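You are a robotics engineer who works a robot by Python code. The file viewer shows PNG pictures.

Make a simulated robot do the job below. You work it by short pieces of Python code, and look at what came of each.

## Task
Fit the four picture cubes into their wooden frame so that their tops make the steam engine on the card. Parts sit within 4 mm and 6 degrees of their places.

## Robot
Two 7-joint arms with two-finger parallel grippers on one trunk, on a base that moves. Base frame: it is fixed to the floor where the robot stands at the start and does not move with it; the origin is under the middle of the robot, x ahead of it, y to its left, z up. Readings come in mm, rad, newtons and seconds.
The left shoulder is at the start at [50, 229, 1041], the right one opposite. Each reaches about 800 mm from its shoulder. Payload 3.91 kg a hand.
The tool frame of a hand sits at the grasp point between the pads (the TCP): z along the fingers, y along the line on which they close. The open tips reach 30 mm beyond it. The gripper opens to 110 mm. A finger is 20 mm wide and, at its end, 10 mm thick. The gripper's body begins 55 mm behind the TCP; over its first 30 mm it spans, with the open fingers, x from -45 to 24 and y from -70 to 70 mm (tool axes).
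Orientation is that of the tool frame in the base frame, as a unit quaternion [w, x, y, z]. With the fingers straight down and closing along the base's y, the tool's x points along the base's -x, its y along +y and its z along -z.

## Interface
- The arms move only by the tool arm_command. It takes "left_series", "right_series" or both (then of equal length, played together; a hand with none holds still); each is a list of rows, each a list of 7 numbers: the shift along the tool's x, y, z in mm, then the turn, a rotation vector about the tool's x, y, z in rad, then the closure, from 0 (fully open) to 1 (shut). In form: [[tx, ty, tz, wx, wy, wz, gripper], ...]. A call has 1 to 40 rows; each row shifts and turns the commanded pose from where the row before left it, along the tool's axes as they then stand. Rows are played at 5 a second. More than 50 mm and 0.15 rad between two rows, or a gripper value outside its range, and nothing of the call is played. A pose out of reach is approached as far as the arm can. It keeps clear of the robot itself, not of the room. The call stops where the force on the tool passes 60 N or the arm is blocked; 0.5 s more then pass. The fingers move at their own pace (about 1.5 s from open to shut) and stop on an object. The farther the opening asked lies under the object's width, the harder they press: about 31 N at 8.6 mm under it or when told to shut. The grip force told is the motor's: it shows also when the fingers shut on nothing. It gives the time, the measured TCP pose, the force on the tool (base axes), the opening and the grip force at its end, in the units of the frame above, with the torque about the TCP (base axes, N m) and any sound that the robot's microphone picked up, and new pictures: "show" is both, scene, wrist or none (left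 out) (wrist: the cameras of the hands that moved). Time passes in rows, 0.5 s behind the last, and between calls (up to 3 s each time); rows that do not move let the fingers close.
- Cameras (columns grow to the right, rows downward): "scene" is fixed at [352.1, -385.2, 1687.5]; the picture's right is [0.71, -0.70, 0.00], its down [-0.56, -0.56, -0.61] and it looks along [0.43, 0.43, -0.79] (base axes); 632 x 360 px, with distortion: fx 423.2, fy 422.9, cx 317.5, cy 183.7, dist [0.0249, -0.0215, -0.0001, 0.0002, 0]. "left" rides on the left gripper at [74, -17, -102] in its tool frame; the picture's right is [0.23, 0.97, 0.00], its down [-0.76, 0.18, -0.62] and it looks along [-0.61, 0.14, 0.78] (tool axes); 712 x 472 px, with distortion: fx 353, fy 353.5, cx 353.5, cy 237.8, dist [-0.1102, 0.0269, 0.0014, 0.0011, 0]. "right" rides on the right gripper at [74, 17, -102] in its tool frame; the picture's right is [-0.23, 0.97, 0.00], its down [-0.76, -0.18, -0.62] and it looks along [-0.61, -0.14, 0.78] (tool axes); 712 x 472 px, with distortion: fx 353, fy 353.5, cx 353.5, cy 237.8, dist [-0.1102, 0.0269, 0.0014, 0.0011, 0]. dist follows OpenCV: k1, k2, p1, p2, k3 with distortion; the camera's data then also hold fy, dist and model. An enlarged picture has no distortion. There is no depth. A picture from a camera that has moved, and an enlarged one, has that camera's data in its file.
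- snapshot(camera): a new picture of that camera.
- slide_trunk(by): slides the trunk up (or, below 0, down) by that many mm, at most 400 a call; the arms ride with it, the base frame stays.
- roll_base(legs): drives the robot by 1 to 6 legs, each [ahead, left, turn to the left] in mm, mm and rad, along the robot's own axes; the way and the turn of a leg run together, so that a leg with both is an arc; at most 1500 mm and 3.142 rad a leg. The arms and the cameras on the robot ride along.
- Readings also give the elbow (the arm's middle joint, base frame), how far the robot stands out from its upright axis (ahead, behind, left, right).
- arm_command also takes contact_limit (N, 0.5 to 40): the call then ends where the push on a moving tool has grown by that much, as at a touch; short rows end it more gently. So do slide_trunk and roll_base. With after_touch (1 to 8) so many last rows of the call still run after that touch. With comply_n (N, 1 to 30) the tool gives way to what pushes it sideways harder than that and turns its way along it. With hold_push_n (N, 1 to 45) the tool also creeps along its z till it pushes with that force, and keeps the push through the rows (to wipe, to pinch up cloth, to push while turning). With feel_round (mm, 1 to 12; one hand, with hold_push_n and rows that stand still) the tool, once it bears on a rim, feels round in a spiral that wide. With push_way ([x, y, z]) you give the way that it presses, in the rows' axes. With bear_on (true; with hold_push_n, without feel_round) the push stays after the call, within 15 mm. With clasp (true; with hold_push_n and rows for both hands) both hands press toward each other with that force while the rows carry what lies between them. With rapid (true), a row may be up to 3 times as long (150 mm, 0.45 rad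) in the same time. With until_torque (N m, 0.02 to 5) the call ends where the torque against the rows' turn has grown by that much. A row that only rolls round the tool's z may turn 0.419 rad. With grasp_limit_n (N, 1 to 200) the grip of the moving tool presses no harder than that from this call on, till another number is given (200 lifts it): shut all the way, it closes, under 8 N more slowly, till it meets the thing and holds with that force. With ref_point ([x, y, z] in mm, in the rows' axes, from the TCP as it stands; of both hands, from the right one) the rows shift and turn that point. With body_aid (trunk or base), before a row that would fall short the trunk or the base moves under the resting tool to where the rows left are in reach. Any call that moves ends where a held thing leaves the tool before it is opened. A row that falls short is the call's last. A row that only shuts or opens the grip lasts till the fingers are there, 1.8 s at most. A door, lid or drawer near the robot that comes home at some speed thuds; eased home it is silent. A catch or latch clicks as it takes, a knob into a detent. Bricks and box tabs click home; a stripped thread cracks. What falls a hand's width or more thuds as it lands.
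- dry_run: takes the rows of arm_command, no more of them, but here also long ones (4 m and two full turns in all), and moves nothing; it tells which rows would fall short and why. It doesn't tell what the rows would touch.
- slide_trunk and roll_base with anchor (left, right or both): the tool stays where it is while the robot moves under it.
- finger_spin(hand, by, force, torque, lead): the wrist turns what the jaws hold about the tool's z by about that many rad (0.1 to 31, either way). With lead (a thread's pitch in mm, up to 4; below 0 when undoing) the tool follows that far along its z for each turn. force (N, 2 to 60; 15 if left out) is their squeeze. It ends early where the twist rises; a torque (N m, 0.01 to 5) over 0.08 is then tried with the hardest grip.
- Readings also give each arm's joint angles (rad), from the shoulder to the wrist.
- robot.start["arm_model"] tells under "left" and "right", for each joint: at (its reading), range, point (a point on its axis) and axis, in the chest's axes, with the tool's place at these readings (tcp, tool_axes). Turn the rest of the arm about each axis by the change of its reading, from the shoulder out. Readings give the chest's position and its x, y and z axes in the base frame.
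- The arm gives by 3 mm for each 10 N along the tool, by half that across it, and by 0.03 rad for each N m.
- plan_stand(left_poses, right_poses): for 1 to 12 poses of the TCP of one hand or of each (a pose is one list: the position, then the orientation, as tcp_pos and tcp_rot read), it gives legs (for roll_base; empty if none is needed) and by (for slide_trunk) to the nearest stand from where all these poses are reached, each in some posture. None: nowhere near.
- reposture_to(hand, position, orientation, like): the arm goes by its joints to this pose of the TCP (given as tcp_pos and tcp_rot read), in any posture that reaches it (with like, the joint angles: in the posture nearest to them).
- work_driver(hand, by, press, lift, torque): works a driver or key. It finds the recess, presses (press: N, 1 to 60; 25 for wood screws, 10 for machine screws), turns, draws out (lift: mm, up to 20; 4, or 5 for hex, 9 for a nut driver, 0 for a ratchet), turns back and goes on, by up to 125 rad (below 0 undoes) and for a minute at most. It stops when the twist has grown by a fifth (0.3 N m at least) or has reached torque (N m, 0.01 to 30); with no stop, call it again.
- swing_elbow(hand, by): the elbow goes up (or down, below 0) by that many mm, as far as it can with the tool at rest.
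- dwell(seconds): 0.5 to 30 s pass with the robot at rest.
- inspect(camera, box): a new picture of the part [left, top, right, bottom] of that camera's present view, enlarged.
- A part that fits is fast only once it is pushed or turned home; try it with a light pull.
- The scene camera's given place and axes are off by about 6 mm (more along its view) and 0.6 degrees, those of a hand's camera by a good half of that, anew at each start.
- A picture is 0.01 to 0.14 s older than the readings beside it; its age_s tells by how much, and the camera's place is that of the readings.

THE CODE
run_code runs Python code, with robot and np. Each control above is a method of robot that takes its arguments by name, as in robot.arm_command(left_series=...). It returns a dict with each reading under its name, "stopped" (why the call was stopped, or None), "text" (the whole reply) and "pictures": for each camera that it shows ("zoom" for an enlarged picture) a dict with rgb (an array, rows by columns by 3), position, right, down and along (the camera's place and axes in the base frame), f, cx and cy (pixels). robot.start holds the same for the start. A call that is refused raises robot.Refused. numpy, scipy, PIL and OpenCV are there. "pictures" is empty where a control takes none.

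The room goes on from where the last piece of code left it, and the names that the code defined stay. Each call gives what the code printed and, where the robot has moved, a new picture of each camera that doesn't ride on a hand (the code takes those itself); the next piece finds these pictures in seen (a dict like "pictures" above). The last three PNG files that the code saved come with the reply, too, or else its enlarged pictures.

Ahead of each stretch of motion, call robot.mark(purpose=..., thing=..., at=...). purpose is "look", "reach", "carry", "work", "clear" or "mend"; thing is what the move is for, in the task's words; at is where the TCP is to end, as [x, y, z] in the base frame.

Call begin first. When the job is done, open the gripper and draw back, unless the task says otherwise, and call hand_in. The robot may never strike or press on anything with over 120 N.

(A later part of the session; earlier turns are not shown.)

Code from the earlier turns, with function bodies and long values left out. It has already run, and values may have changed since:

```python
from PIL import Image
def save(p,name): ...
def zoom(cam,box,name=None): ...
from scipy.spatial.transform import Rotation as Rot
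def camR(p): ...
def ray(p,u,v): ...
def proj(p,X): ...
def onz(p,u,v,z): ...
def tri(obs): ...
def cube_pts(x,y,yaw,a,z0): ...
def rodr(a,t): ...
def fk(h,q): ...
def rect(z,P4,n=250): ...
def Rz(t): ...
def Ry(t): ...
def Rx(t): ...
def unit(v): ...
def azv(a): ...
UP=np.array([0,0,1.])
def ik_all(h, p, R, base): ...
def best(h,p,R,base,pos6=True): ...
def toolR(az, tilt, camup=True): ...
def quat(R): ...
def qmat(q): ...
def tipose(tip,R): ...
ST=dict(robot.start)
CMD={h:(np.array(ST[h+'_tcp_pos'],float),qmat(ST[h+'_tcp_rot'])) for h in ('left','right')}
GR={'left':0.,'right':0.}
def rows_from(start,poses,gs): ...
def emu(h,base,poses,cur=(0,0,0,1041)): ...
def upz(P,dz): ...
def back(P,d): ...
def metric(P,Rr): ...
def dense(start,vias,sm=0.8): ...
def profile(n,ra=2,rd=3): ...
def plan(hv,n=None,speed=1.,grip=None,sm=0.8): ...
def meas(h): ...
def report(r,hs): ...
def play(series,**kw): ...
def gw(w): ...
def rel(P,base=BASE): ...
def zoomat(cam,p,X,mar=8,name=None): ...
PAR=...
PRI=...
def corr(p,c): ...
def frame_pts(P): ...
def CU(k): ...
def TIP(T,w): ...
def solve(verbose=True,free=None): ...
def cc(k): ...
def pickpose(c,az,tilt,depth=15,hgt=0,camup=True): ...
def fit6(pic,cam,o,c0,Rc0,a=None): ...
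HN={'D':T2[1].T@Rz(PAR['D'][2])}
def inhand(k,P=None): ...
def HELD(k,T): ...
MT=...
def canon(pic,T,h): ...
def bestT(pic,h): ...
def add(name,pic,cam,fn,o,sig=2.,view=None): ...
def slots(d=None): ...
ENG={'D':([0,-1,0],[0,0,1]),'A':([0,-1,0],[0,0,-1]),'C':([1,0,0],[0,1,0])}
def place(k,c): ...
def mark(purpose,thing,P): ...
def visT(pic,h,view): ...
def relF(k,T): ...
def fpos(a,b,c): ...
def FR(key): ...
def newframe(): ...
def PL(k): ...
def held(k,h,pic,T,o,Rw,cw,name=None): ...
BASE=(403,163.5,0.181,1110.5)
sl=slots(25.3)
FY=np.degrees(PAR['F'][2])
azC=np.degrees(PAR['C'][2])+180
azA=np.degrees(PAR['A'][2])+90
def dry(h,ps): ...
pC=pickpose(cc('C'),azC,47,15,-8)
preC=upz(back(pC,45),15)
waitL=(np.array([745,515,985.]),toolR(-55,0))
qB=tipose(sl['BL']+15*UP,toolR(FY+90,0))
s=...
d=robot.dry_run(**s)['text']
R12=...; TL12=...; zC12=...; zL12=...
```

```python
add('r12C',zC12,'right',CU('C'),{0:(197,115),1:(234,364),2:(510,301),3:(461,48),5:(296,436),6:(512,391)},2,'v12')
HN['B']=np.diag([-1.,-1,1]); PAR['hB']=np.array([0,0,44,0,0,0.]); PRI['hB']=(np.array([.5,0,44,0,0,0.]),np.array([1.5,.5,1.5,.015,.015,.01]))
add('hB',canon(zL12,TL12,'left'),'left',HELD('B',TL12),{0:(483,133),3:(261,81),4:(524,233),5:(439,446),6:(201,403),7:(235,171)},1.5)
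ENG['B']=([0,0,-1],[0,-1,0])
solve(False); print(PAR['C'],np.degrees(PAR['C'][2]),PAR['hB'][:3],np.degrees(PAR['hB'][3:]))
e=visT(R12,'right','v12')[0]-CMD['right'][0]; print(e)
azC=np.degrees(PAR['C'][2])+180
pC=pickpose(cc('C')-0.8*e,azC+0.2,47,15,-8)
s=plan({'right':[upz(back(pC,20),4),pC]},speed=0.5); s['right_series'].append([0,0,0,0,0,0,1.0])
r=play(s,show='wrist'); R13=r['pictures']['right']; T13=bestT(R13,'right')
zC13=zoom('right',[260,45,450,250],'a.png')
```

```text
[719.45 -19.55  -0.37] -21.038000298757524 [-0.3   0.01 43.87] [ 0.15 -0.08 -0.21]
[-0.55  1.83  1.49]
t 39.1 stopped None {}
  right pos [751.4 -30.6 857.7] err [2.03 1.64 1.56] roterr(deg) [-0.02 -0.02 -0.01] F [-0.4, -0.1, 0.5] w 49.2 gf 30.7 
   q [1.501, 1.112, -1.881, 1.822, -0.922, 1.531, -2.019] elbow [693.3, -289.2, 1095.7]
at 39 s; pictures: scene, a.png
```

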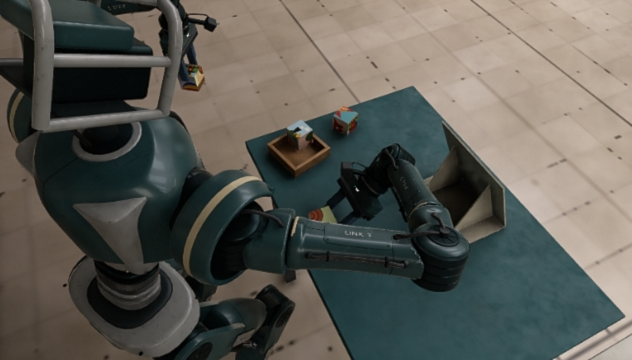

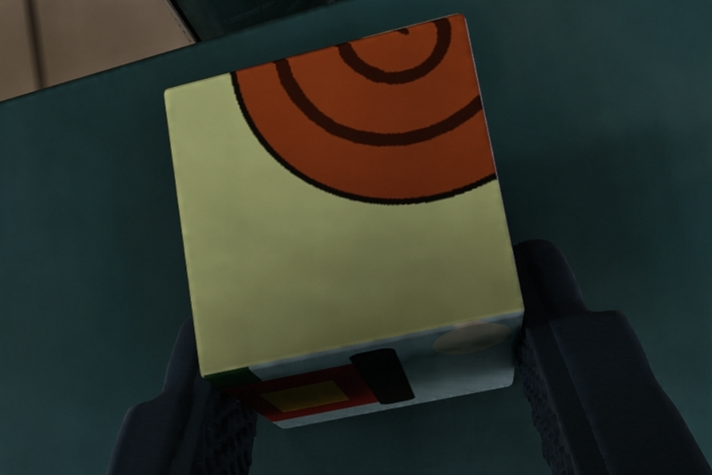

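```python
held('C','right',zC13,T13,{0:(163,91),1:(201,377),2:(524,310),3:(465,13),5:(284,429),6:(513,384)},Rz(PAR['C'][2]),cc('C'))
def trace(h,s):
    p,R=CMD[h]; out=[]
    for row in s[h+'_series']:
        p=p+R@np.array(row[:3]); R=R@Rot.from_rotvec(row[3:6]).as_matrix(); out.append(np.r_[p+38*R[:,2],p+R@MT[h][0],p-190*R[:,2]])
    return np.array(out).round()
hov=place('C',fpos(22.5,-30,30))
s=plan({'right':[upz(CMD['right'],65),upz(hov,45),hov]}); d=robot.dry_run(**s)['text']; print(d); print(trace('right',s))
if d.startswith('every') and trace('right',s)[:,5].min()>925:
    mark('carry','picture cube (engine top-right quarter)',place('C',fpos(25.3,-25.3,0)))
    r=play(s,show='wrist'); R14=r['pictures']['right']; T14=bestT(R14,'right'); save(R14,'r.png'); print(relF('C',T14))
    z14=zoomat('right',corr(R14,PAR['right']),np.vstack([frame_pts(PAR),HELD('C',T14)(PAR)]),8,'a.png')
    for f in (frame_pts,PL('D'),HELD('C',T14)): print(proj(corr(z14,PAR['right']),f(PAR)).round().tolist())
    zS14=zoom('scene',[255,105,355,182],'b.png')
```

```text
in hand C [13.03 -0.02 32.17] [ 0.12 -0.24 -0.31] expected [12.99 -0.65 32.38]
every row is in reach
[[ 724.  -22.  841.  778.  -24.  991.  879.  -81.  997.]
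 [ 726.  -19.  874.  779.  -20. 1024.  878.  -78. 1033.]
 [ 735.   -7.  894.  780.    4. 1047.  875.  -59. 1067.]
 [ 745.    6.  896.  781.   29. 1050.  870.  -38. 1082.]
 [ 756.   19.  897.  784.   55. 1050.  866.  -15. 1094.]
 [ 766.   32.  898.  788.   80. 1048.  862.   10. 1104.]
 [ 776.   44.  900.  793.  105. 1046.  858.   37. 1113.]
 [ 786.   55.  902.  799.  130. 1042.  854.   64. 1119.]
 [ 796.   67.  904.  806.  154. 1037.  852.   93. 1124.]
 [ 805.   78.  907.  814.  178. 1031.  850.  122. 1126.]
 [ 815.   90.  910.  823.  200. 1025.  850.  152. 1127.]
 [ 824.  101.  914.  833.  222. 1018.  851.  182. 1125.]
 [ 833.  112.  918.  845.  242. 1010.  853.  212. 1122.]
 [ 841.  124.  922.  858.  261. 1002.  857.  242. 1117.]
 [ 850.  135.  925.  871.  278.  993.  862.  271. 1108.]
 [ 856.  145.  916.  883.  291.  973.  868.  294. 1088.]
 [ 858.  148.  895.  887.  296.  949.  870.  302. 1063.]
 [ 859.  149.  888.  887.  296.  941.  871.  303. 1055.]]
t 43.1 stopped None {}
  right pos [862.5 174.3 914.4] err [ 1.69 -0.34 -1.14] roterr(deg) [-0.11 -0.06  0.08] F [0.9, 0.2, -0.7] w 49.2 gf 31.0 
   q [1.82, -0.089, -2.154, 1.223, -1.222, 1.855, -0.176] elbow [781.1, 43.8, 1175.3]
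(array([ 23.61, -29.69,  28.62]), array([-0.07, -0.08,  0.07]))
[[360.0, 258.0], [670.0, 185.0], [709.0, -341.0], [-86.0, -40.0], [353.0, 189.0], [655.0, 111.0], [662.0, -510.0], [-76.0, -192.0], [368.0, 244.0], [646.0, 178.0], [638.0, -220.0], [30.0, -6.0], [363.0, 191.0], [634.0, 121.0], [611.0, -335.0], [32.0, -110.0], [355.0, 207.0], [659.0, 131.0], [674.0, -466.0], [-78.0, -153.0]]
[[454.0, 216.0], [660.0, 166.0], [666.0, -48.0], [320.0, 57.0], [431.0, 39.0], [621.0, -18.0], [601.0, -331.0], [296.0, -212.0]]
[[450.0, 157.0], [474.0, 339.0], [678.0, 297.0], [639.0, 108.0], [505.0, 237.0], [524.0, 371.0], [670.0, 343.0], [642.0, 205.0]]
at 43 s; pictures: scene, r.png, a.png, b.png
```

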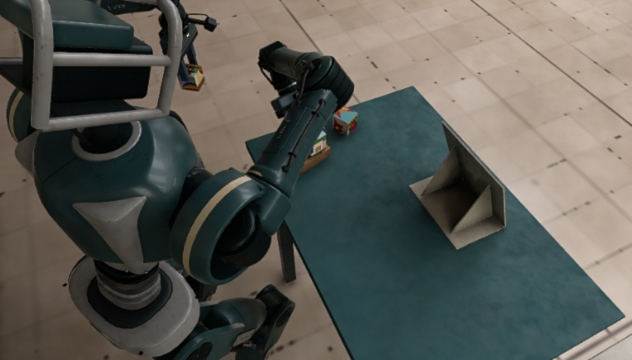

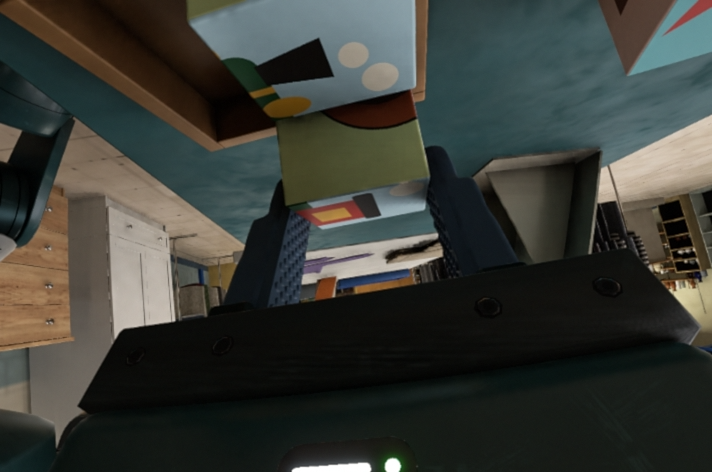

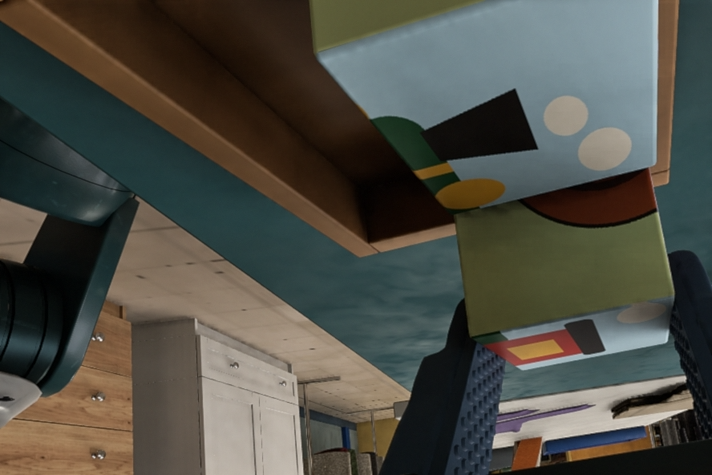

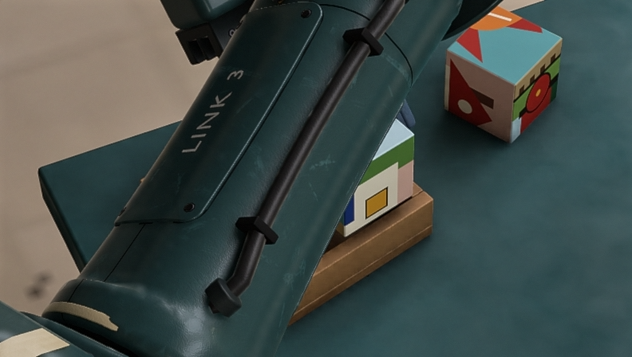

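```python
def HELDV(k,pic,h,view):
    pic={a:b for a,b in pic.items() if a!='rgb'}
    def f(P):
        q=corr(pic,P[view]); R=camR(q).T@MT[h][1].T; return HELD(k,(q['position']-R@MT[h][0],R))(P)
    return f
add('r14F',z14,'right',frame_pts,{0:(359,257),1:(668,184),8:(367,243),12:(361,188)},1.5,'v14')
add('r14D',z14,'right',PL('D'),{0:(451,214),1:(657,165),3:(315,54)},1.5,'v14')
add('s14F',zS14,'scene',frame_pts,{1:(433,196),5:(431,234)},1.5)
add('s14C',zS14,'scene',HELDV('C',R14,'right','v14'),{6:(414,135),7:(413,196),4:(345,237)},1.5)
solve(False)
def relP(k): return Rz(-PAR['F'][2])[:2,:2]@(PAR['p'+k][:2]-PAR['F'][:2]),round(np.degrees(PAR['p'+k][2]-PAR['F'][2]),2)
print(PAR['F'],np.degrees(PAR['F'][2]),relP('D')); print(relF('C',visT(R14,'right','v14')),relF('C',CMD['right']))
ch,Rh=inhand('C'); R=CMD['right'][1]
print('finger tip corners rel. cube centre',[(Rz(-PAR['F'][2])@R@(np.array([x,25,z])-ch)).round(1) for x,z in ((10,30),(-10,30),(11,0))])
```

```text
[839.54 194.14  -0.07] -4.218361276568347 (array([24.71, 26.06]), np.float64(0.05))
(array([ 23.38, -29.65,  28.56]), array([-0.03, -0.02, -0.05])) (array([ 22.6 , -30.35,  30.01]), array([ 0.03,  0.05, -0.13]))
finger tip corners rel. cube centre [array([25. , -0.6,  3.8]), array([ 25. , -15.3,  17.4]), array([25.1, 20.4, 25.1])]
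at 43 s; pictures: none, as the robot has not moved
```

```python
def sh(h,a,b,c): return (CMD[h][0]+Rz(PAR['F'][2])@[a,b,c],CMD[h][1])
ps=[sh('right',0,3.5,-0.5),sh('right',0,6.0,-2),sh('right',0,6.0,-5),sh('right',0,6.0,-9.5),sh('right',0,6.0,-14.3),sh('right',0.5,5.8,-19),sh('right',1.8,5.2,-23.5),sh('right',2.4,4.9,-27),sh('right',2.4,4.9,-29)]
s={'right_series':rows_from(CMD['right'],ps,[1]*len(ps))}
r=play(s,show='wrist',contact_limit=5); R15=r['pictures']['right']; T15=bestT(R15,'right'); print(relF('C',T15))
z15=zoom('right',[140,40,480,265],'a.png')
for f in (frame_pts,PL('D'),HELD('C',T15)): print(proj(corr(z15,PAR['right']),f(PAR)).round().tolist())
zS15=zoom('scene',[255,105,355,182],'b.png')
print(proj(corr(zS15,PAR['scene']),HELD('C',T15)(PAR)).round().tolist())
```

```text
t 45.2 stopped None {}
  right pos [863.  179.8 887.1] err [-0.57  0.45  0.56] roterr(deg) [-0.    0.05  0.12] F [-0.2, -0.4, 0.1] w 49.2 gf 30.7 
   q [1.756, -0.12, -2.176, 1.168, -1.25, 1.827, -0.182] elbow [781.7, 55.1, 1154.8]
(array([ 24.38, -25.31,   1.22]), array([ 0.06,  0.09, -0.02]))
[[178.0, 346.0], [611.0, 254.0], [694.0, -269.0], [-427.0, 80.0], [169.0, 246.0], [589.0, 148.0], [625.0, -530.0], [-413.0, -148.0], [190.0, 331.0], [578.0, 249.0], [589.0, -144.0], [-268.0, 107.0], [183.0, 255.0], [562.0, 168.0], [550.0, -319.0], [-265.0, -49.0], [172.0, 273.0], [595.0, 176.0], [643.0, -463.0], [-417.0, -89.0]]
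[[316.0, 347.0], [604.0, 288.0], [630.0, 115.0], [142.0, 232.0], [283.0, 90.0], [550.0, 20.0], [536.0, -313.0], [107.0, -171.0]]
[[286.0, 105.0], [320.0, 359.0], [603.0, 301.0], [549.0, 37.0], [363.0, 217.0], [391.0, 404.0], [593.0, 365.0], [555.0, 173.0]]
[[288.0, 213.0], [285.0, 155.0], [354.0, 114.0], [354.0, 173.0], [342.0, 264.0], [341.0, 206.0], [410.0, 163.0], [408.0, 222.0]]
at 45 s; pictures: scene, a.png, b.png
```

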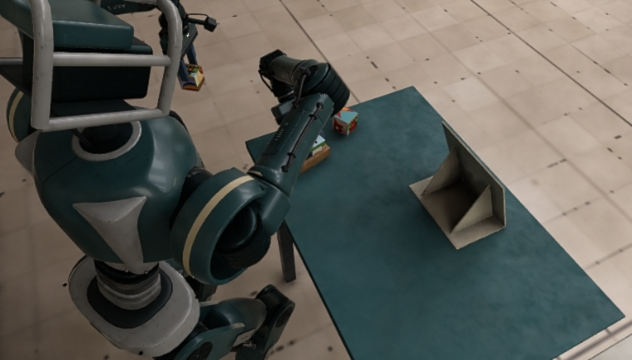

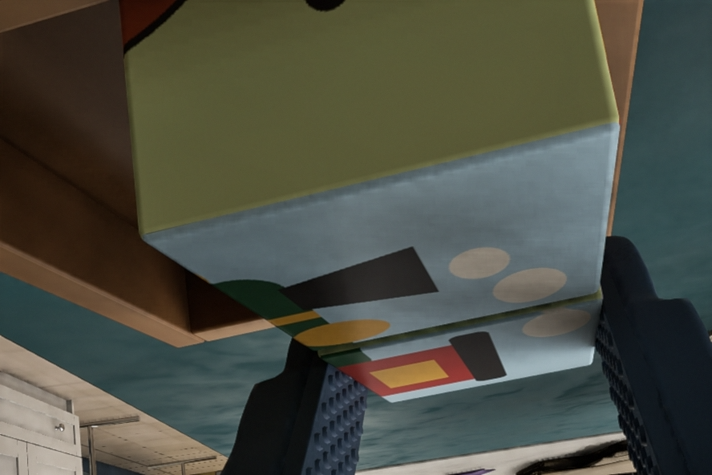

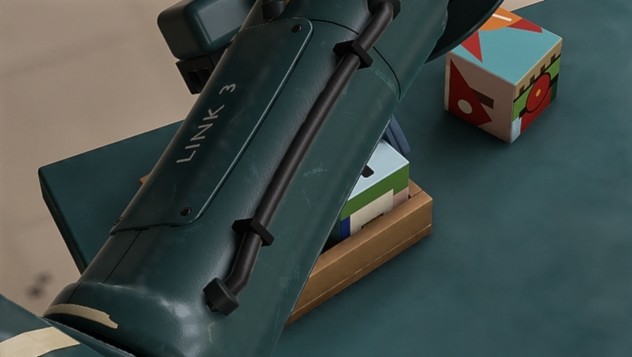

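```python
P=sh('right',0.8,-0.3,-1.4)
s=plan({'right':[P]},n=1); s['right_series'].append([0,0,0,0,0,0,gw(60)])
azA=np.degrees(PAR['A'][2])+90
pA=pickpose(cc('A'),azA,40,16,-3); preA=upz(back(pA,15),42); qA=tipose(sl['BR']+9*UP,toolR(FY+180,-50))
d=dry('right',[upz(P,55),preA,pA,upz(pA,70),upz(qA,70),qA]); print(d)
if d.startswith('every'):
    r=play(s)
    s=plan({'right':[upz(CMD['right'],55),upz(preA,30),preA]},grip={'right':lambda f:gw(60) if f<0.15 else gw(76)}); print(robot.dry_run(**s)['text']); print(trace('right',s))
    z=zoom('right',[140,40,480,265],'a.png')
```

```text
every row is in reach
t 45.9 stopped None {}
  right pos [864.6 179.7 885.2] err [0.26 0.71 0.06] roterr(deg) [-0.11 -0.02 -0.28] F [0.3, -0.5, -0.1] w 60.0 gf 0.0 
   q [1.751, -0.119, -2.178, 1.161, -1.25, 1.826, -0.182] elbow [785.0, 52.9, 1153.5]
every row is in reach
[[ 863.  153.  868.  891.  300.  922.  875.  307. 1036.]
 [ 868.  153.  899.  895.  298.  960.  879.  298. 1075.]
 [ 881.  154.  908.  906.  289.  988.  891.  274. 1101.]
 [ 894.  154.  907.  918.  279. 1004.  903.  249. 1115.]
 [ 907.  155.  906.  929.  266. 1019.  916.  221. 1124.]
 [ 920.  157.  906.  941.  252. 1032.  929.  193. 1131.]
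 [ 933.  158.  906.  953.  236. 1044.  942.  164. 1134.]
 [ 945.  159.  907.  965.  219. 1054.  957.  136. 1134.]
 [ 958.  161.  909.  978.  200. 1062.  971.  107. 1130.]
 [ 971.  162.  911.  990.  181. 1068.  986.   80. 1123.]
 [ 983.  163.  913. 1004.  161. 1071. 1001.   53. 1113.]
 [ 993.  163.  910. 1015.  145. 1067. 1014.   33. 1096.]
 [ 999.  163.  896. 1021.  135. 1051. 1022.   21. 1073.]
 [1001.  163.  889. 1023.  133. 1044. 1024.   18. 1064.]]
at 46 s; pictures: scene, a.png
```

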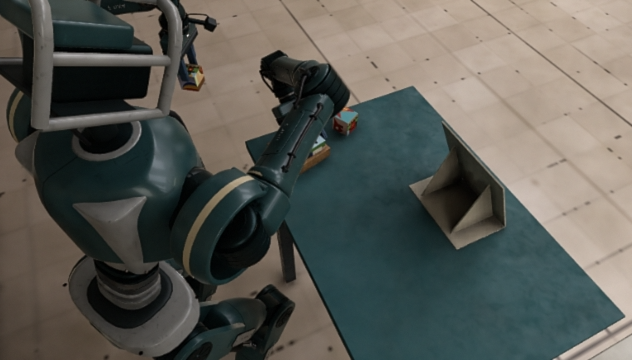

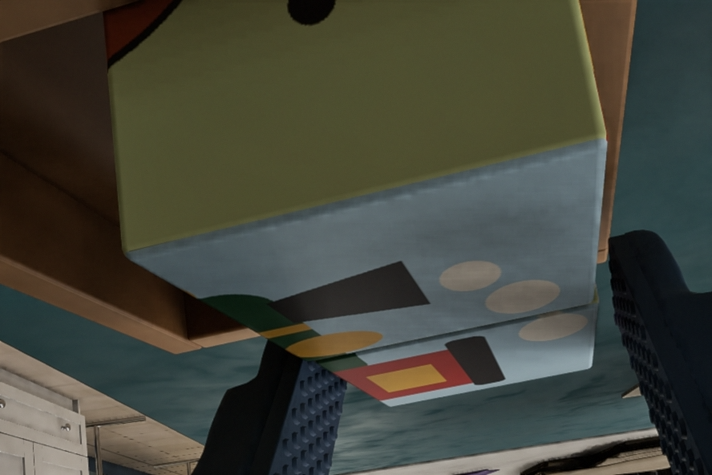

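```python
s=plan({'right':[upz(CMD['right'],62),upz(preA,30),preA]},grip={'right':gw(76)},sm=0.6)
mark('reach','picture cube (engine bottom-right quarter)',pA)
r=play(s,show='wrist'); R16=r['pictures']['right']; T16=bestT(R16,'right'); save(R16,'r.png')
zA16=zoomat('right',corr(R16,PAR['right']),CU('A')(PAR),15)
zF16=zoomat('right',corr(R16,PAR['right']),np.vstack([frame_pts(PAR),PL('D')(PAR)]),10)
Image.fromarray(np.hstack([zA16['rgb'],zF16['rgb']])).save('a.png')
PAR['pC']=np.array([*slots(25.3)['TR'][:2],PAR['F'][2]])
print(proj(corr(zA16,PAR['right']),CU('A')(PAR)).round().tolist())
for f in (frame_pts,PL('D'),PL('C')): print(proj(corr(zF16,PAR['right']),f(PAR)).round().tolist())
zS16=zoom('scene',[245,112,350,182],'b.png')
```

```text
t 49.1 stopped None {}
  right pos [1005.7  139.8  919.4] err [1.07 0.78 1.16] roterr(deg) [-0.09 -0.1  -0.03] F [0.2, 0.4, 0.0] w 76.3 gf 0.1 
   q [1.503, 0.6, -1.604, 1.131, -0.951, 1.15, -1.185] elbow [786.1, -162.6, 1089.6]
[[233.0, 409.0], [529.0, 351.0], [473.0, 53.0], [183.0, 122.0], [286.0, 430.0], [519.0, 385.0], [475.0, 152.0], [245.0, 203.0]]
[[152.0, 433.0], [485.0, 453.0], [507.0, 66.0], [174.0, 75.0], [236.0, 434.0], [535.0, 452.0], [554.0, 112.0], [255.0, 116.0], [176.0, 408.0], [461.0, 423.0], [480.0, 94.0], [195.0, 100.0], [238.0, 411.0], [500.0, 425.0], [517.0, 126.0], [254.0, 129.0], [215.0, 434.0], [522.0, 452.0], [542.0, 100.0], [235.0, 106.0]]
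[[242.0, 224.0], [403.0, 226.0], [413.0, 43.0], [253.0, 49.0], [374.0, 268.0], [505.0, 271.0], [513.0, 126.0], [382.0, 128.0]]
[[233.0, 408.0], [393.0, 417.0], [404.0, 234.0], [244.0, 232.0], [367.0, 415.0], [498.0, 422.0], [506.0, 277.0], [375.0, 275.0]]
at 49 s; pictures: scene, r.png, a.png, b.png
```

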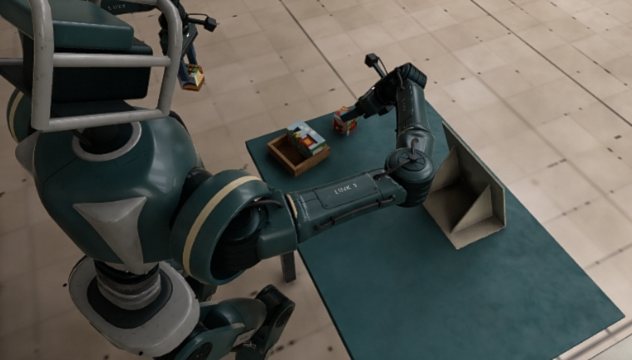

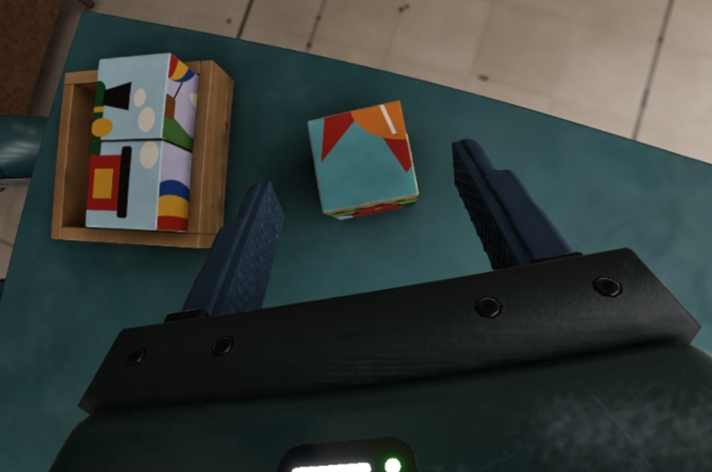

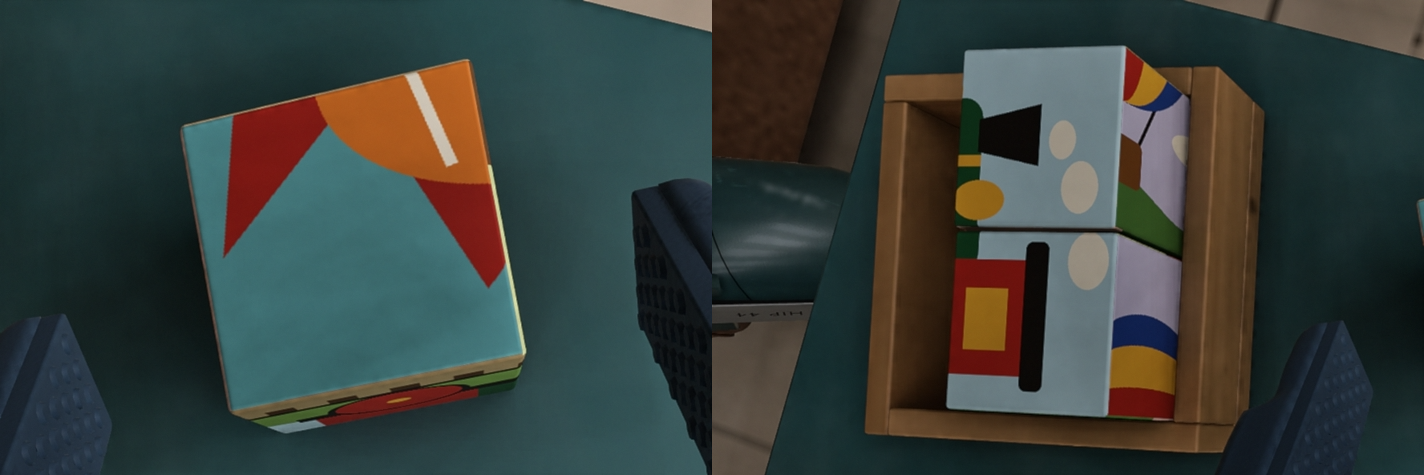

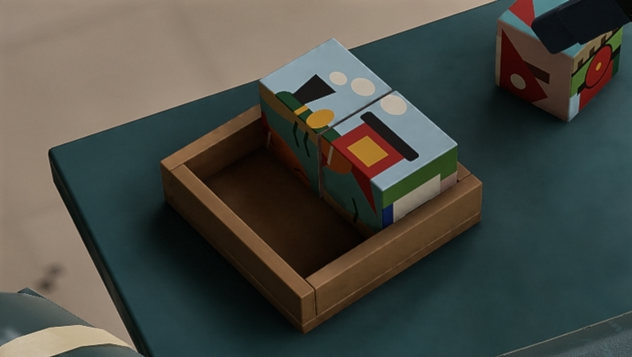

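```python
add('r16A',zA16,'right',CU('A'),{0:(230,413),1:(526,354),2:(470,58),3:(180,126),4:(283,434),5:(516,389)},2,'v16')
add('r16F',zF16,'right',frame_pts,{0:(865-712,433),1:(1197-712,453),2:(1218-712,67),3:(886-712,74),6:(1265-712,112),8:(889-712,408),9:(1174-712,423),11:(907-712,101)},1.5,'v16')
add('r16D',zF16,'right',PL('D'),{0:(954-712,226),1:(1116-712,228),2:(1126-712,45),3:(964-712,50)},1.5,'v16')
add('r16C',zF16,'right',PL('C'),{0:(946-712,409),1:(1108-712,417),2:(1118-712,233),3:(957-712,231)},1.5,'v16')
add('s16F',zS16,'scene',frame_pts,{0:(302,297),1:(482,182),3:(160,161),4:(304,333),5:(480,219),7:(166,199),8:(306,278),11:(183,163)},1.5)
add('s16C',zS16,'scene',PL('C'),{0:(383,191),1:(457,145),2:(394,89),3:(320,133)},1.5)
solve(False); print(PAR['A'],np.degrees(PAR['A'][2]),PAR['F'],np.degrees(PAR['F'][2]),relP('D'),relP('C'),PAR['Fd'],PAR['a'])
e=visT(R16,'right','v16')[0]-CMD['right'][0]; print(e)
pA=pickpose(cc('A')-0.7*e,np.degrees(PAR['A'][2])+90,40,15,-3)
s=plan({'right':[pA]},speed=0.5); s['right_series'].append([0,0,0,0,0,0,1.0])
r=play(s,show='wrist'); R17=r['pictures']['right']; T17=bestT(R17,'right')
zA17=zoom('right',[260,55,450,260],'a.png')
```

```text
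[998.49 175.88   0.16] 9.04391174428937 [839.54 194.42  -0.07] -4.145516926573042 (array([24.8 , 25.77]), np.float64(-0.04)) (array([ 25.59, -24.97]), np.float64(-0.02)) [118.67 101.54  29.36   7.9 ] [49.22]
[0.22 0.41 0.59]
t 52.0 stopped None {}
  right pos [1003.8  148.4  865.4] err [0.92 1.34 1.09] roterr(deg) [ 0.01 -0.32 -0.1 ] F [0.0, -0.2, 1.0] w 49.2 gf 30.9 
   q [1.419, 0.559, -1.642, 1.08, -0.944, 1.068, -1.257] elbow [787.4, -152.3, 1067.5]
at 52 s; pictures: scene, a.png
```

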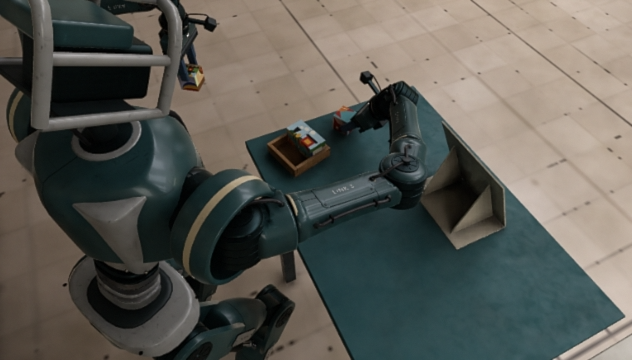

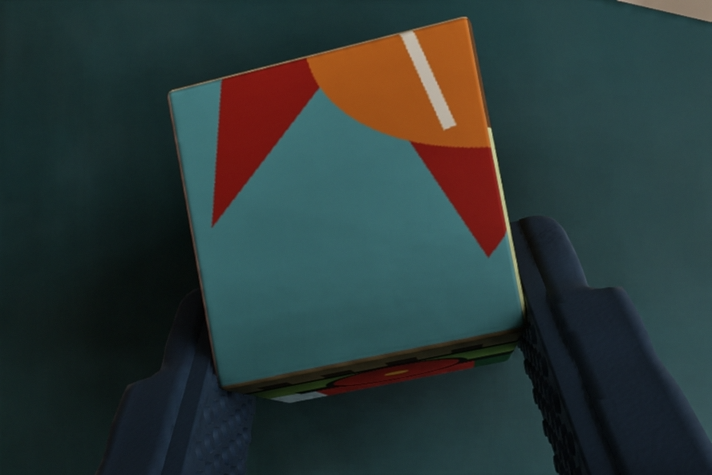

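```python
held('A','right',zA17,T17,{0:(220,390),1:(526,326),2:(468,15),3:(167,91),4:(288,403),5:(509,360)},Rz(PAR['A'][2]),cc('A'))
hov=place('A',fpos(-31,-22.5,30))
s=plan({'right':[upz(CMD['right'],88),place('A',fpos(-40,-22.5,88)),hov]},sm=0.6); d=robot.dry_run(**s)['text']; print(d); print(trace('right',s))
print(dry('right',[upz(CMD['right'],88),place('A',fpos(-40,-22.5,88)),hov,place('A',fpos(-25,-25,-1))]))
```

```text
in hand A [ 9.65 -0.18 33.75] [ 0.08 -0.19 -0.21] expected [ 8.59 -0.91 33.88]
every row is in reach
[[ 999.  171.  847. 1021.  141. 1001. 1022.   26. 1021.]
 [ 999.  171.  881. 1021.  141. 1035. 1022.   27. 1055.]
 [ 991.  171.  919. 1007.  148. 1076. 1011.   34. 1101.]
 [ 977.  170.  922.  980.  160. 1081.  990.   50. 1115.]
 [ 962.  170.  922.  952.  172. 1081.  967.   65. 1124.]
 [ 948.  169.  922.  924.  182. 1078.  942.   81. 1132.]
 [ 935.  168.  922.  896.  192. 1075.  916.   96. 1138.]
 [ 921.  168.  923.  867.  200. 1069.  888.  111. 1141.]
 [ 908.  168.  924.  839.  206. 1062.  859.  125. 1143.]
 [ 895.  167.  926.  812.  211. 1054.  830.  138. 1142.]
 [ 882.  168.  928.  785.  214. 1045.  800.  150. 1140.]
 [ 869.  168.  930.  759.  216. 1034.  770.  160. 1135.]
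 [ 856.  169.  933.  734.  216. 1023.  740.  169. 1129.]
 [ 843.  170.  936.  710.  214. 1012.  710.  176. 1121.]
 [ 830.  171.  939.  688.  211. 1000.  681.  181. 1111.]
 [ 817.  173.  941.  668.  206.  986.  653.  184. 1099.]
 [ 813.  174.  917.  660.  202.  952.  639.  185. 1065.]
 [ 815.  174.  895.  662.  201.  929.  642.  185. 1042.]
 [ 816.  174.  887.  663.  201.  922.  643.  185. 1034.]]
every row is in reach
at 52 s; pictures: scene
```

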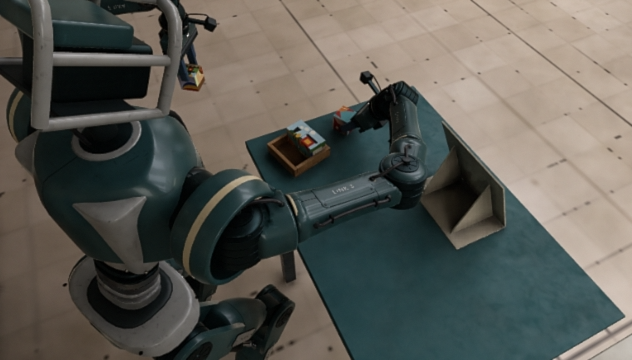

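```python
s=plan({'right':[upz(CMD['right'],100),place('A',fpos(-40,-22.5,95)),hov]},sm=0.6); d=robot.dry_run(**s)['text']; print(d)
if d.startswith('every'):
    mark('carry','picture cube (engine bottom-right quarter)',place('A',fpos(-25.3,-25.3,0)))
    r=play(s,show='wrist'); R18=r['pictures']['right']; T18=bestT(R18,'right'); print(relF('A',T18),ST['chest position'])
    z18=zoom('right',[180,0,560,240],'a.png')
    for f in (frame_pts,PL('D'),PL('C'),HELD('A',T18)): print(proj(corr(z18,PAR['right']),f(PAR)).round().tolist())
    zS18=zoom('scene',[245,112,350,182],'b.png'); print(proj(corr(zS18,PAR['scene']),HELD('A',T18)(PAR)).round().tolist())
```

```text
every row is in reach
t 56.4 stopped None {}
  right pos [787.9 178.1 910.6] err [ 0.44  2.49 -1.37] roterr(deg) [-0.17  0.29 -0.05] F [-0.5, -0.3, -0.7] w 49.2 gf 31.0 
   q [1.993, 0.045, -2.168, 2.271, -2.155, 1.562, -0.574] elbow [774.8, 1.6, 1226.8]
(array([-31.17, -20.26,  29.14]), array([-0.19,  0.19, -0.11])) [404.1, 163.2, 1111.0]
[[105.0, 171.0], [252.0, 314.0], [555.0, 247.0], [706.0, 12.0], [83.0, 37.0], [240.0, 243.0], [541.0, 172.0], [674.0, -140.0], [160.0, 180.0], [268.0, 304.0], [537.0, 244.0], [640.0, 56.0], [144.0, 87.0], [258.0, 250.0], [526.0, 187.0], [618.0, -47.0], [89.0, 73.0], [243.0, 262.0], [545.0, 192.0], [682.0, -99.0]]
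[[415.0, 311.0], [415.0, 346.0], [551.0, 318.0], [591.0, 274.0], [385.0, 148.0], [391.0, 217.0], [525.0, 186.0], [557.0, 105.0]]
[[249.0, 348.0], [283.0, 373.0], [411.0, 347.0], [410.0, 313.0], [221.0, 191.0], [261.0, 249.0], [387.0, 219.0], [380.0, 151.0]]
[[222.0, 427.0], [460.0, 380.0], [414.0, 139.0], [182.0, 198.0], [275.0, 439.0], [446.0, 405.0], [413.0, 233.0], [245.0, 273.0]]
[[284.0, 201.0], [222.0, 143.0], [229.0, 210.0], [289.0, 267.0], [364.0, 152.0], [302.0, 96.0], [306.0, 163.0], [366.0, 219.0]]
at 56 s; pictures: scene, a.png, b.png
```

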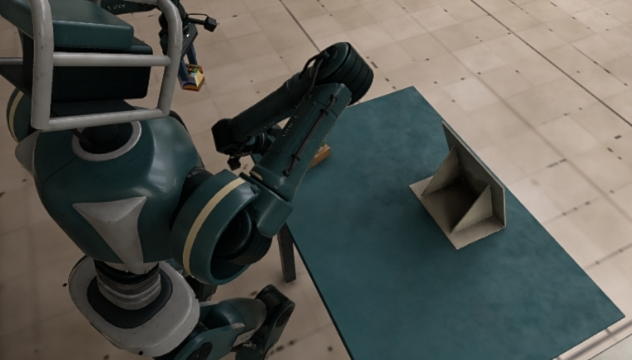

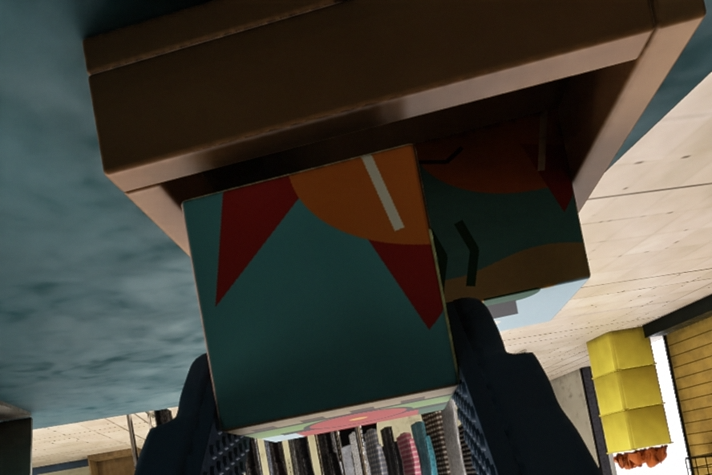

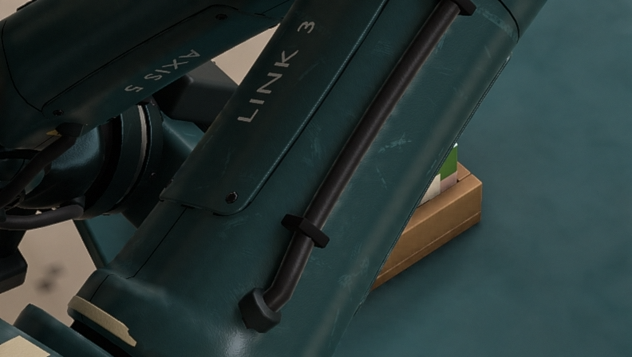

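```python
add('r18F',z18,'right',frame_pts,{0:(104,173),3:(706,14),4:(83,39),8:(160,183),11:(638,59),16:(88,76)},1.5,'v18')
add('r18D',z18,'right',PL('D'),{3:(591,278),2:(551,320)},1.5,'v18')
add('hA2',canon(z18,T18,'right'),'right',HELD('A',T18),{0:(221,432),1:(459,384),2:(414,143),3:(181,202)},1.5)
solve(False); print(relF('A',visT(R18,'right','v18')),relF('A',CMD['right']),relP('C'),relP('D'),PAR['hA'][:3],np.degrees(PAR['hA'][3:]))
ch,Rh=inhand('A'); R=CMD['right'][1]
print([(Rz(-PAR['F'][2])@R@(np.array([x,25,z])-ch)).round(1) for x,z in ((10,30),(-10,30),(11,0))])
```

```text
(array([-31.46, -20.37,  29.33]), array([-0.18,  0.22, -0.15])) (array([-31.  , -22.47,  29.91]), array([0.02, 0.07, 0.  ])) (array([ 25.64, -24.98]), np.float64(-0.03)) (array([24.86, 25.76]), np.float64(-0.08)) [ 9.64 -0.18 33.71] [ 0.06 -0.11 -0.21]
[array([-3.1, 25.2,  2.2]), array([ 9.7, 25.1, 17.5]), array([-26.7,  25. ,  20.8])]
at 56 s; pictures: none, as the robot has not moved
```

```python
ps=[sh('right',4,-2,-0.5),sh('right',7.3,-3.6,-2),sh('right',7.3,-3.6,-5.5),sh('right',7.3,-3.6,-10),sh('right',7.3,-3.6,-14.8),sh('right',7.1,-3.9,-19.6),sh('right',6.6,-4.8,-24.2),sh('right',6.2,-5.5,-27.8),sh('right',6.2,-5.5,-30.2)]
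r=play({'right_series':rows_from(CMD['right'],ps,[1]*len(ps))},show='wrist',contact_limit=5); R19=r['pictures']['right']; T19=bestT(R19,'right'); print(relF('A',T19))
z19=zoom('right',[200,60,580,300],'a.png')
for f in (frame_pts,PL('D')): print(proj(corr(z19,PAR['right']),f(PAR)).round().tolist())
zS19=zoom('scene',[245,112,350,182],'b.png')
```

```text
t 58.6 stopped None {}
  right pos [794.3 170.7 883.4] err [1.05 1.02 1.63] roterr(deg) [-0.07  0.28 -0.  ] F [0.4, 0.6, 0.0] w 49.2 gf 31.1 
   q [1.932, 0.042, -2.25, 2.25, -2.246, 1.543, -0.539] elbow [784.9, -2.5, 1208.5]
(array([-23.97, -27.03,   1.44]), array([-0.08,  0.33, -0.  ]))
[[97.0, 169.0], [235.0, 265.0], [558.0, 199.0], [772.0, 11.0], [72.0, 21.0], [221.0, 190.0], [542.0, 118.0], [734.0, -159.0], [155.0, 173.0], [252.0, 257.0], [540.0, 197.0], [690.0, 50.0], [138.0, 71.0], [242.0, 200.0], [528.0, 137.0], [665.0, -64.0], [79.0, 61.0], [225.0, 210.0], [547.0, 140.0], [744.0, -113.0]]
[[420.0, 288.0], [409.0, 305.0], [556.0, 277.0], [611.0, 251.0], [387.0, 112.0], [384.0, 167.0], [527.0, 136.0], [574.0, 68.0]]
at 59 s; pictures: scene, a.png, b.png
```

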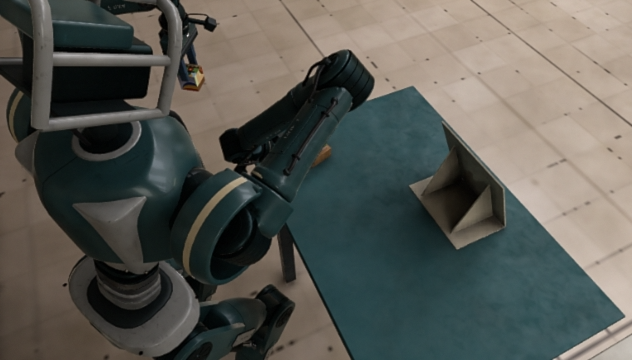

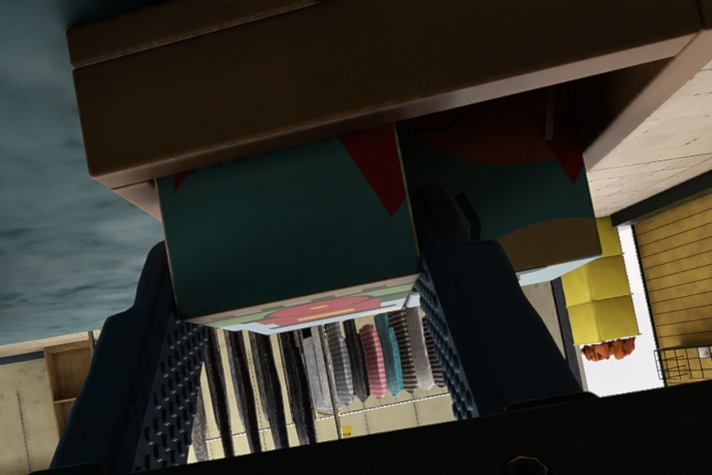

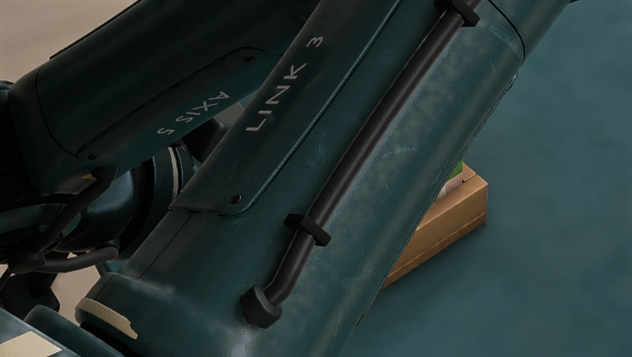

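```python
P=sh('right',-0.4,0,-1.4)
s=plan({'right':[P]},n=1); s['right_series'].append([0,0,0,0,0,0,gw(62)])
r=play(s)
restR=(np.array([815,-10,1010.]),toolR(92,60))
hov=place('B',fpos(-28,27.5,30))
s=plan({'right':[upz(CMD['right'],75),restR],'left':[upz(hov,50),hov]},sm=0.6); d=robot.dry_run(**s)['text']; print(d,len(s['left_series']))
print(np.c_[trace('right',s),trace('left',s)[:,:6]].astype(int))
```

```text
t 59.2 stopped None {}
  right pos [793.6 170.1 881.5] err [0.75 0.39 1.13] roterr(deg) [ 0.22 -0.19 -0.11] F [-0.5, -0.6, 0.1] w 62.5 gf 0.0 
   q [1.925, 0.038, -2.255, 2.25, -2.258, 1.55, -0.525] elbow [784.0, 2.0, 1206.9]
every row is in reach 21
[[ 822  168  867  669  195  901  648  179 1014  746  511  947  804  462
  1087]
 [ 822  167  899  669  195  934  648  179 1046  749  499  947  811  456
  1087]
 [ 821  161  929  672  192  975  657  169 1087  753  482  946  820  449
  1086]
 [ 820  151  932  677  186  993  670  154 1104  757  466  946  828  442
  1086]
 [ 819  142  934  683  179 1008  683  138 1117  760  450  945  835  436
  1085]
 [ 818  133  935  691  170 1024  697  120 1128  764  434  945  840  430
  1085]
 [ 816  124  937  700  160 1039  711  101 1138  768  417  944  843  424
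  1085]
 [ 815  116  939  709  149 1053  725   80 1146  772  401  944  845  418
  1084]
 [ 814  107  942  720  136 1067  739   59 1152  776  385  943  846  412
  1084]
 [ 813   99  945  731  122 1079  752   37 1155  780  368  943  845  405
  1083]
 [ 812   91  948  742  106 1091  765   14 1157  783  352  942  844  397
  1083]
 [ 811   84  952  754   89 1101  776   -9 1157  787  336  942  841  389
  1082]
 [ 811   76  956  766   71 1109  787  -33 1155  791  320  942  837  380
  1082]
 [ 810   68  961  778   53 1116  796  -56 1152  795  303  941  832  369
  1081]
 [ 810   60  966  789   33 1121  804  -79 1146  799  287  941  826  357
  1081]
 [ 810   52  971  800   13 1125  811 -102 1139  803  271  940  820  344
  1081]
 [ 811   44  976  811   -8 1127  816 -124 1131  806  255  940  814  330
  1080]
 [ 812   36  982  821  -29 1127  819 -145 1121  810  238  938  807  314
  1079]
 [ 813   29  987  828  -47 1126  820 -162 1112  813  226  919  802  301
  1059]
 [ 814   24  990  833  -58 1125  821 -171 1107  813  224  896  802  299
  1037]
 [ 814   23  991  834  -61 1125  821 -174 1105  814  224  889  802  299
  1029]]
at 59 s; pictures: scene
```

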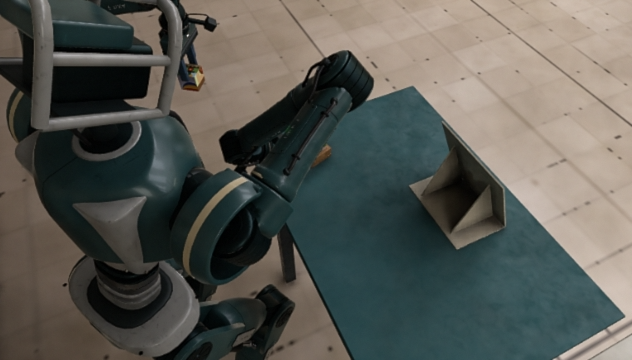

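```python
hov=place('B',fpos(-30,28.5,30))
s=plan({'right':[upz(CMD['right'],75),restR],'left':[upz(hov,55),hov]},sm=0.6); d=robot.dry_run(**s)['text']; print(d)
if d.startswith('every'):
    mark('carry','picture cube (engine bottom-left quarter)',place('B',fpos(-25.3,24,11)))
    r=play(s,show='wrist'); R20=r['pictures']['right']; L20=r['pictures']['left']; TR20=bestT(R20,'right'); TL20=bestT(L20,'left'); print(relF('B',TL20))
    PAR['pA']=np.array([*fpos(-24.5,-27,0)[:2],PAR['F'][2]])
    X=np.vstack([frame_pts(PAR),HELD('B',TL20)(PAR),PL('C')(PAR),PL('A')(PAR)])
    zL20=zoomat('left',corr(L20,PAR['left']),X,10,'a.png'); zR20=zoomat('right',corr(R20,PAR['right']),X,8,'b.png'); zS20=zoom('scene',[245,112,350,182],'c.png')
    for z,h in ((zL20,'left'),(zR20,'right'),(zS20,'scene')):
        print(h)
        for f,n in ((frame_pts,12),(PL('D'),4),(PL('C'),4),(PL('A'),4),(HELD('B',TL20),8)): print(proj(corr(z,PAR[h]),f(PAR))[:n].round().astype(int).tolist())
```

```text
every row is in reach
t 63.9 stopped None {}
  right pos [ 815.1   -8.3 1009.7] err [ 0.1  1.7 -0.3] roterr(deg) [-0.2   0.02  0.07] F [0.1, 0.4, -0.2] w 62.5 gf 0.1 
   q [1.869, 1.538, -1.888, 2.065, -0.628, 0.99, -1.213] elbow [577.7, -352.1, 1116.1]
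  left pos [811.2 225.  926.9] err [-0.32 -0.24 -0.02] roterr(deg) [ 0.01  0.08 -0.12] F [0.2, -0.2, -0.2] w 49.2 gf 30.5 
   q [1.749, 0.225, -1.752, 1.689, -1.415, 1.414, 2.747] elbow [701.0, 499.4, 1161.5]
(array([-30.81,  28.79,  29.62]), array([ 0.04,  0.08, -0.11]))
left
[[134, 374], [421, 422], [577, 148], [179, 53], [144, 328], [407, 375], [540, 115], [188, 29], [158, 361], [409, 404], [536, 169], [205, 92]]
[[335, 322], [485, 350], [568, 211], [394, 172]]
[[294, 434], [424, 455], [485, 354], [337, 326]]
[[153, 416], [290, 438], [332, 331], [173, 302]]
[[363, 128], [313, 276], [163, 246], [187, 87], [396, 209], [327, 376], [140, 344], [167, 159]]
right
[[202, 414], [529, 374], [493, 127], [204, 176], [219, 455], [521, 420], [488, 186], [219, 229], [224, 392], [501, 357], [473, 147], [224, 188]]
[[346, 208], [487, 185], [473, 85], [340, 108]]
[[356, 322], [506, 301], [490, 188], [349, 211]]
[[212, 346], [354, 327], [346, 215], [213, 237]]
[[328, 148], [333, 244], [208, 263], [209, 169], [314, 31], [319, 134], [175, 159], [178, 57]]
scene
[[302, 298], [483, 183], [339, 57], [161, 161], [304, 334], [482, 220], [341, 95], [166, 199], [305, 279], [459, 181], [337, 73], [184, 163]]
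[[318, 134], [393, 89], [334, 37], [259, 80]]
[[383, 191], [458, 144], [396, 90], [321, 135]]
[[306, 243], [384, 194], [323, 138], [245, 185]]
[[248, 109], [306, 162], [230, 209], [172, 153], [242, 41], [302, 95], [223, 142], [164, 86]]
at 64 s; pictures: scene, a.png, b.png, c.png
```

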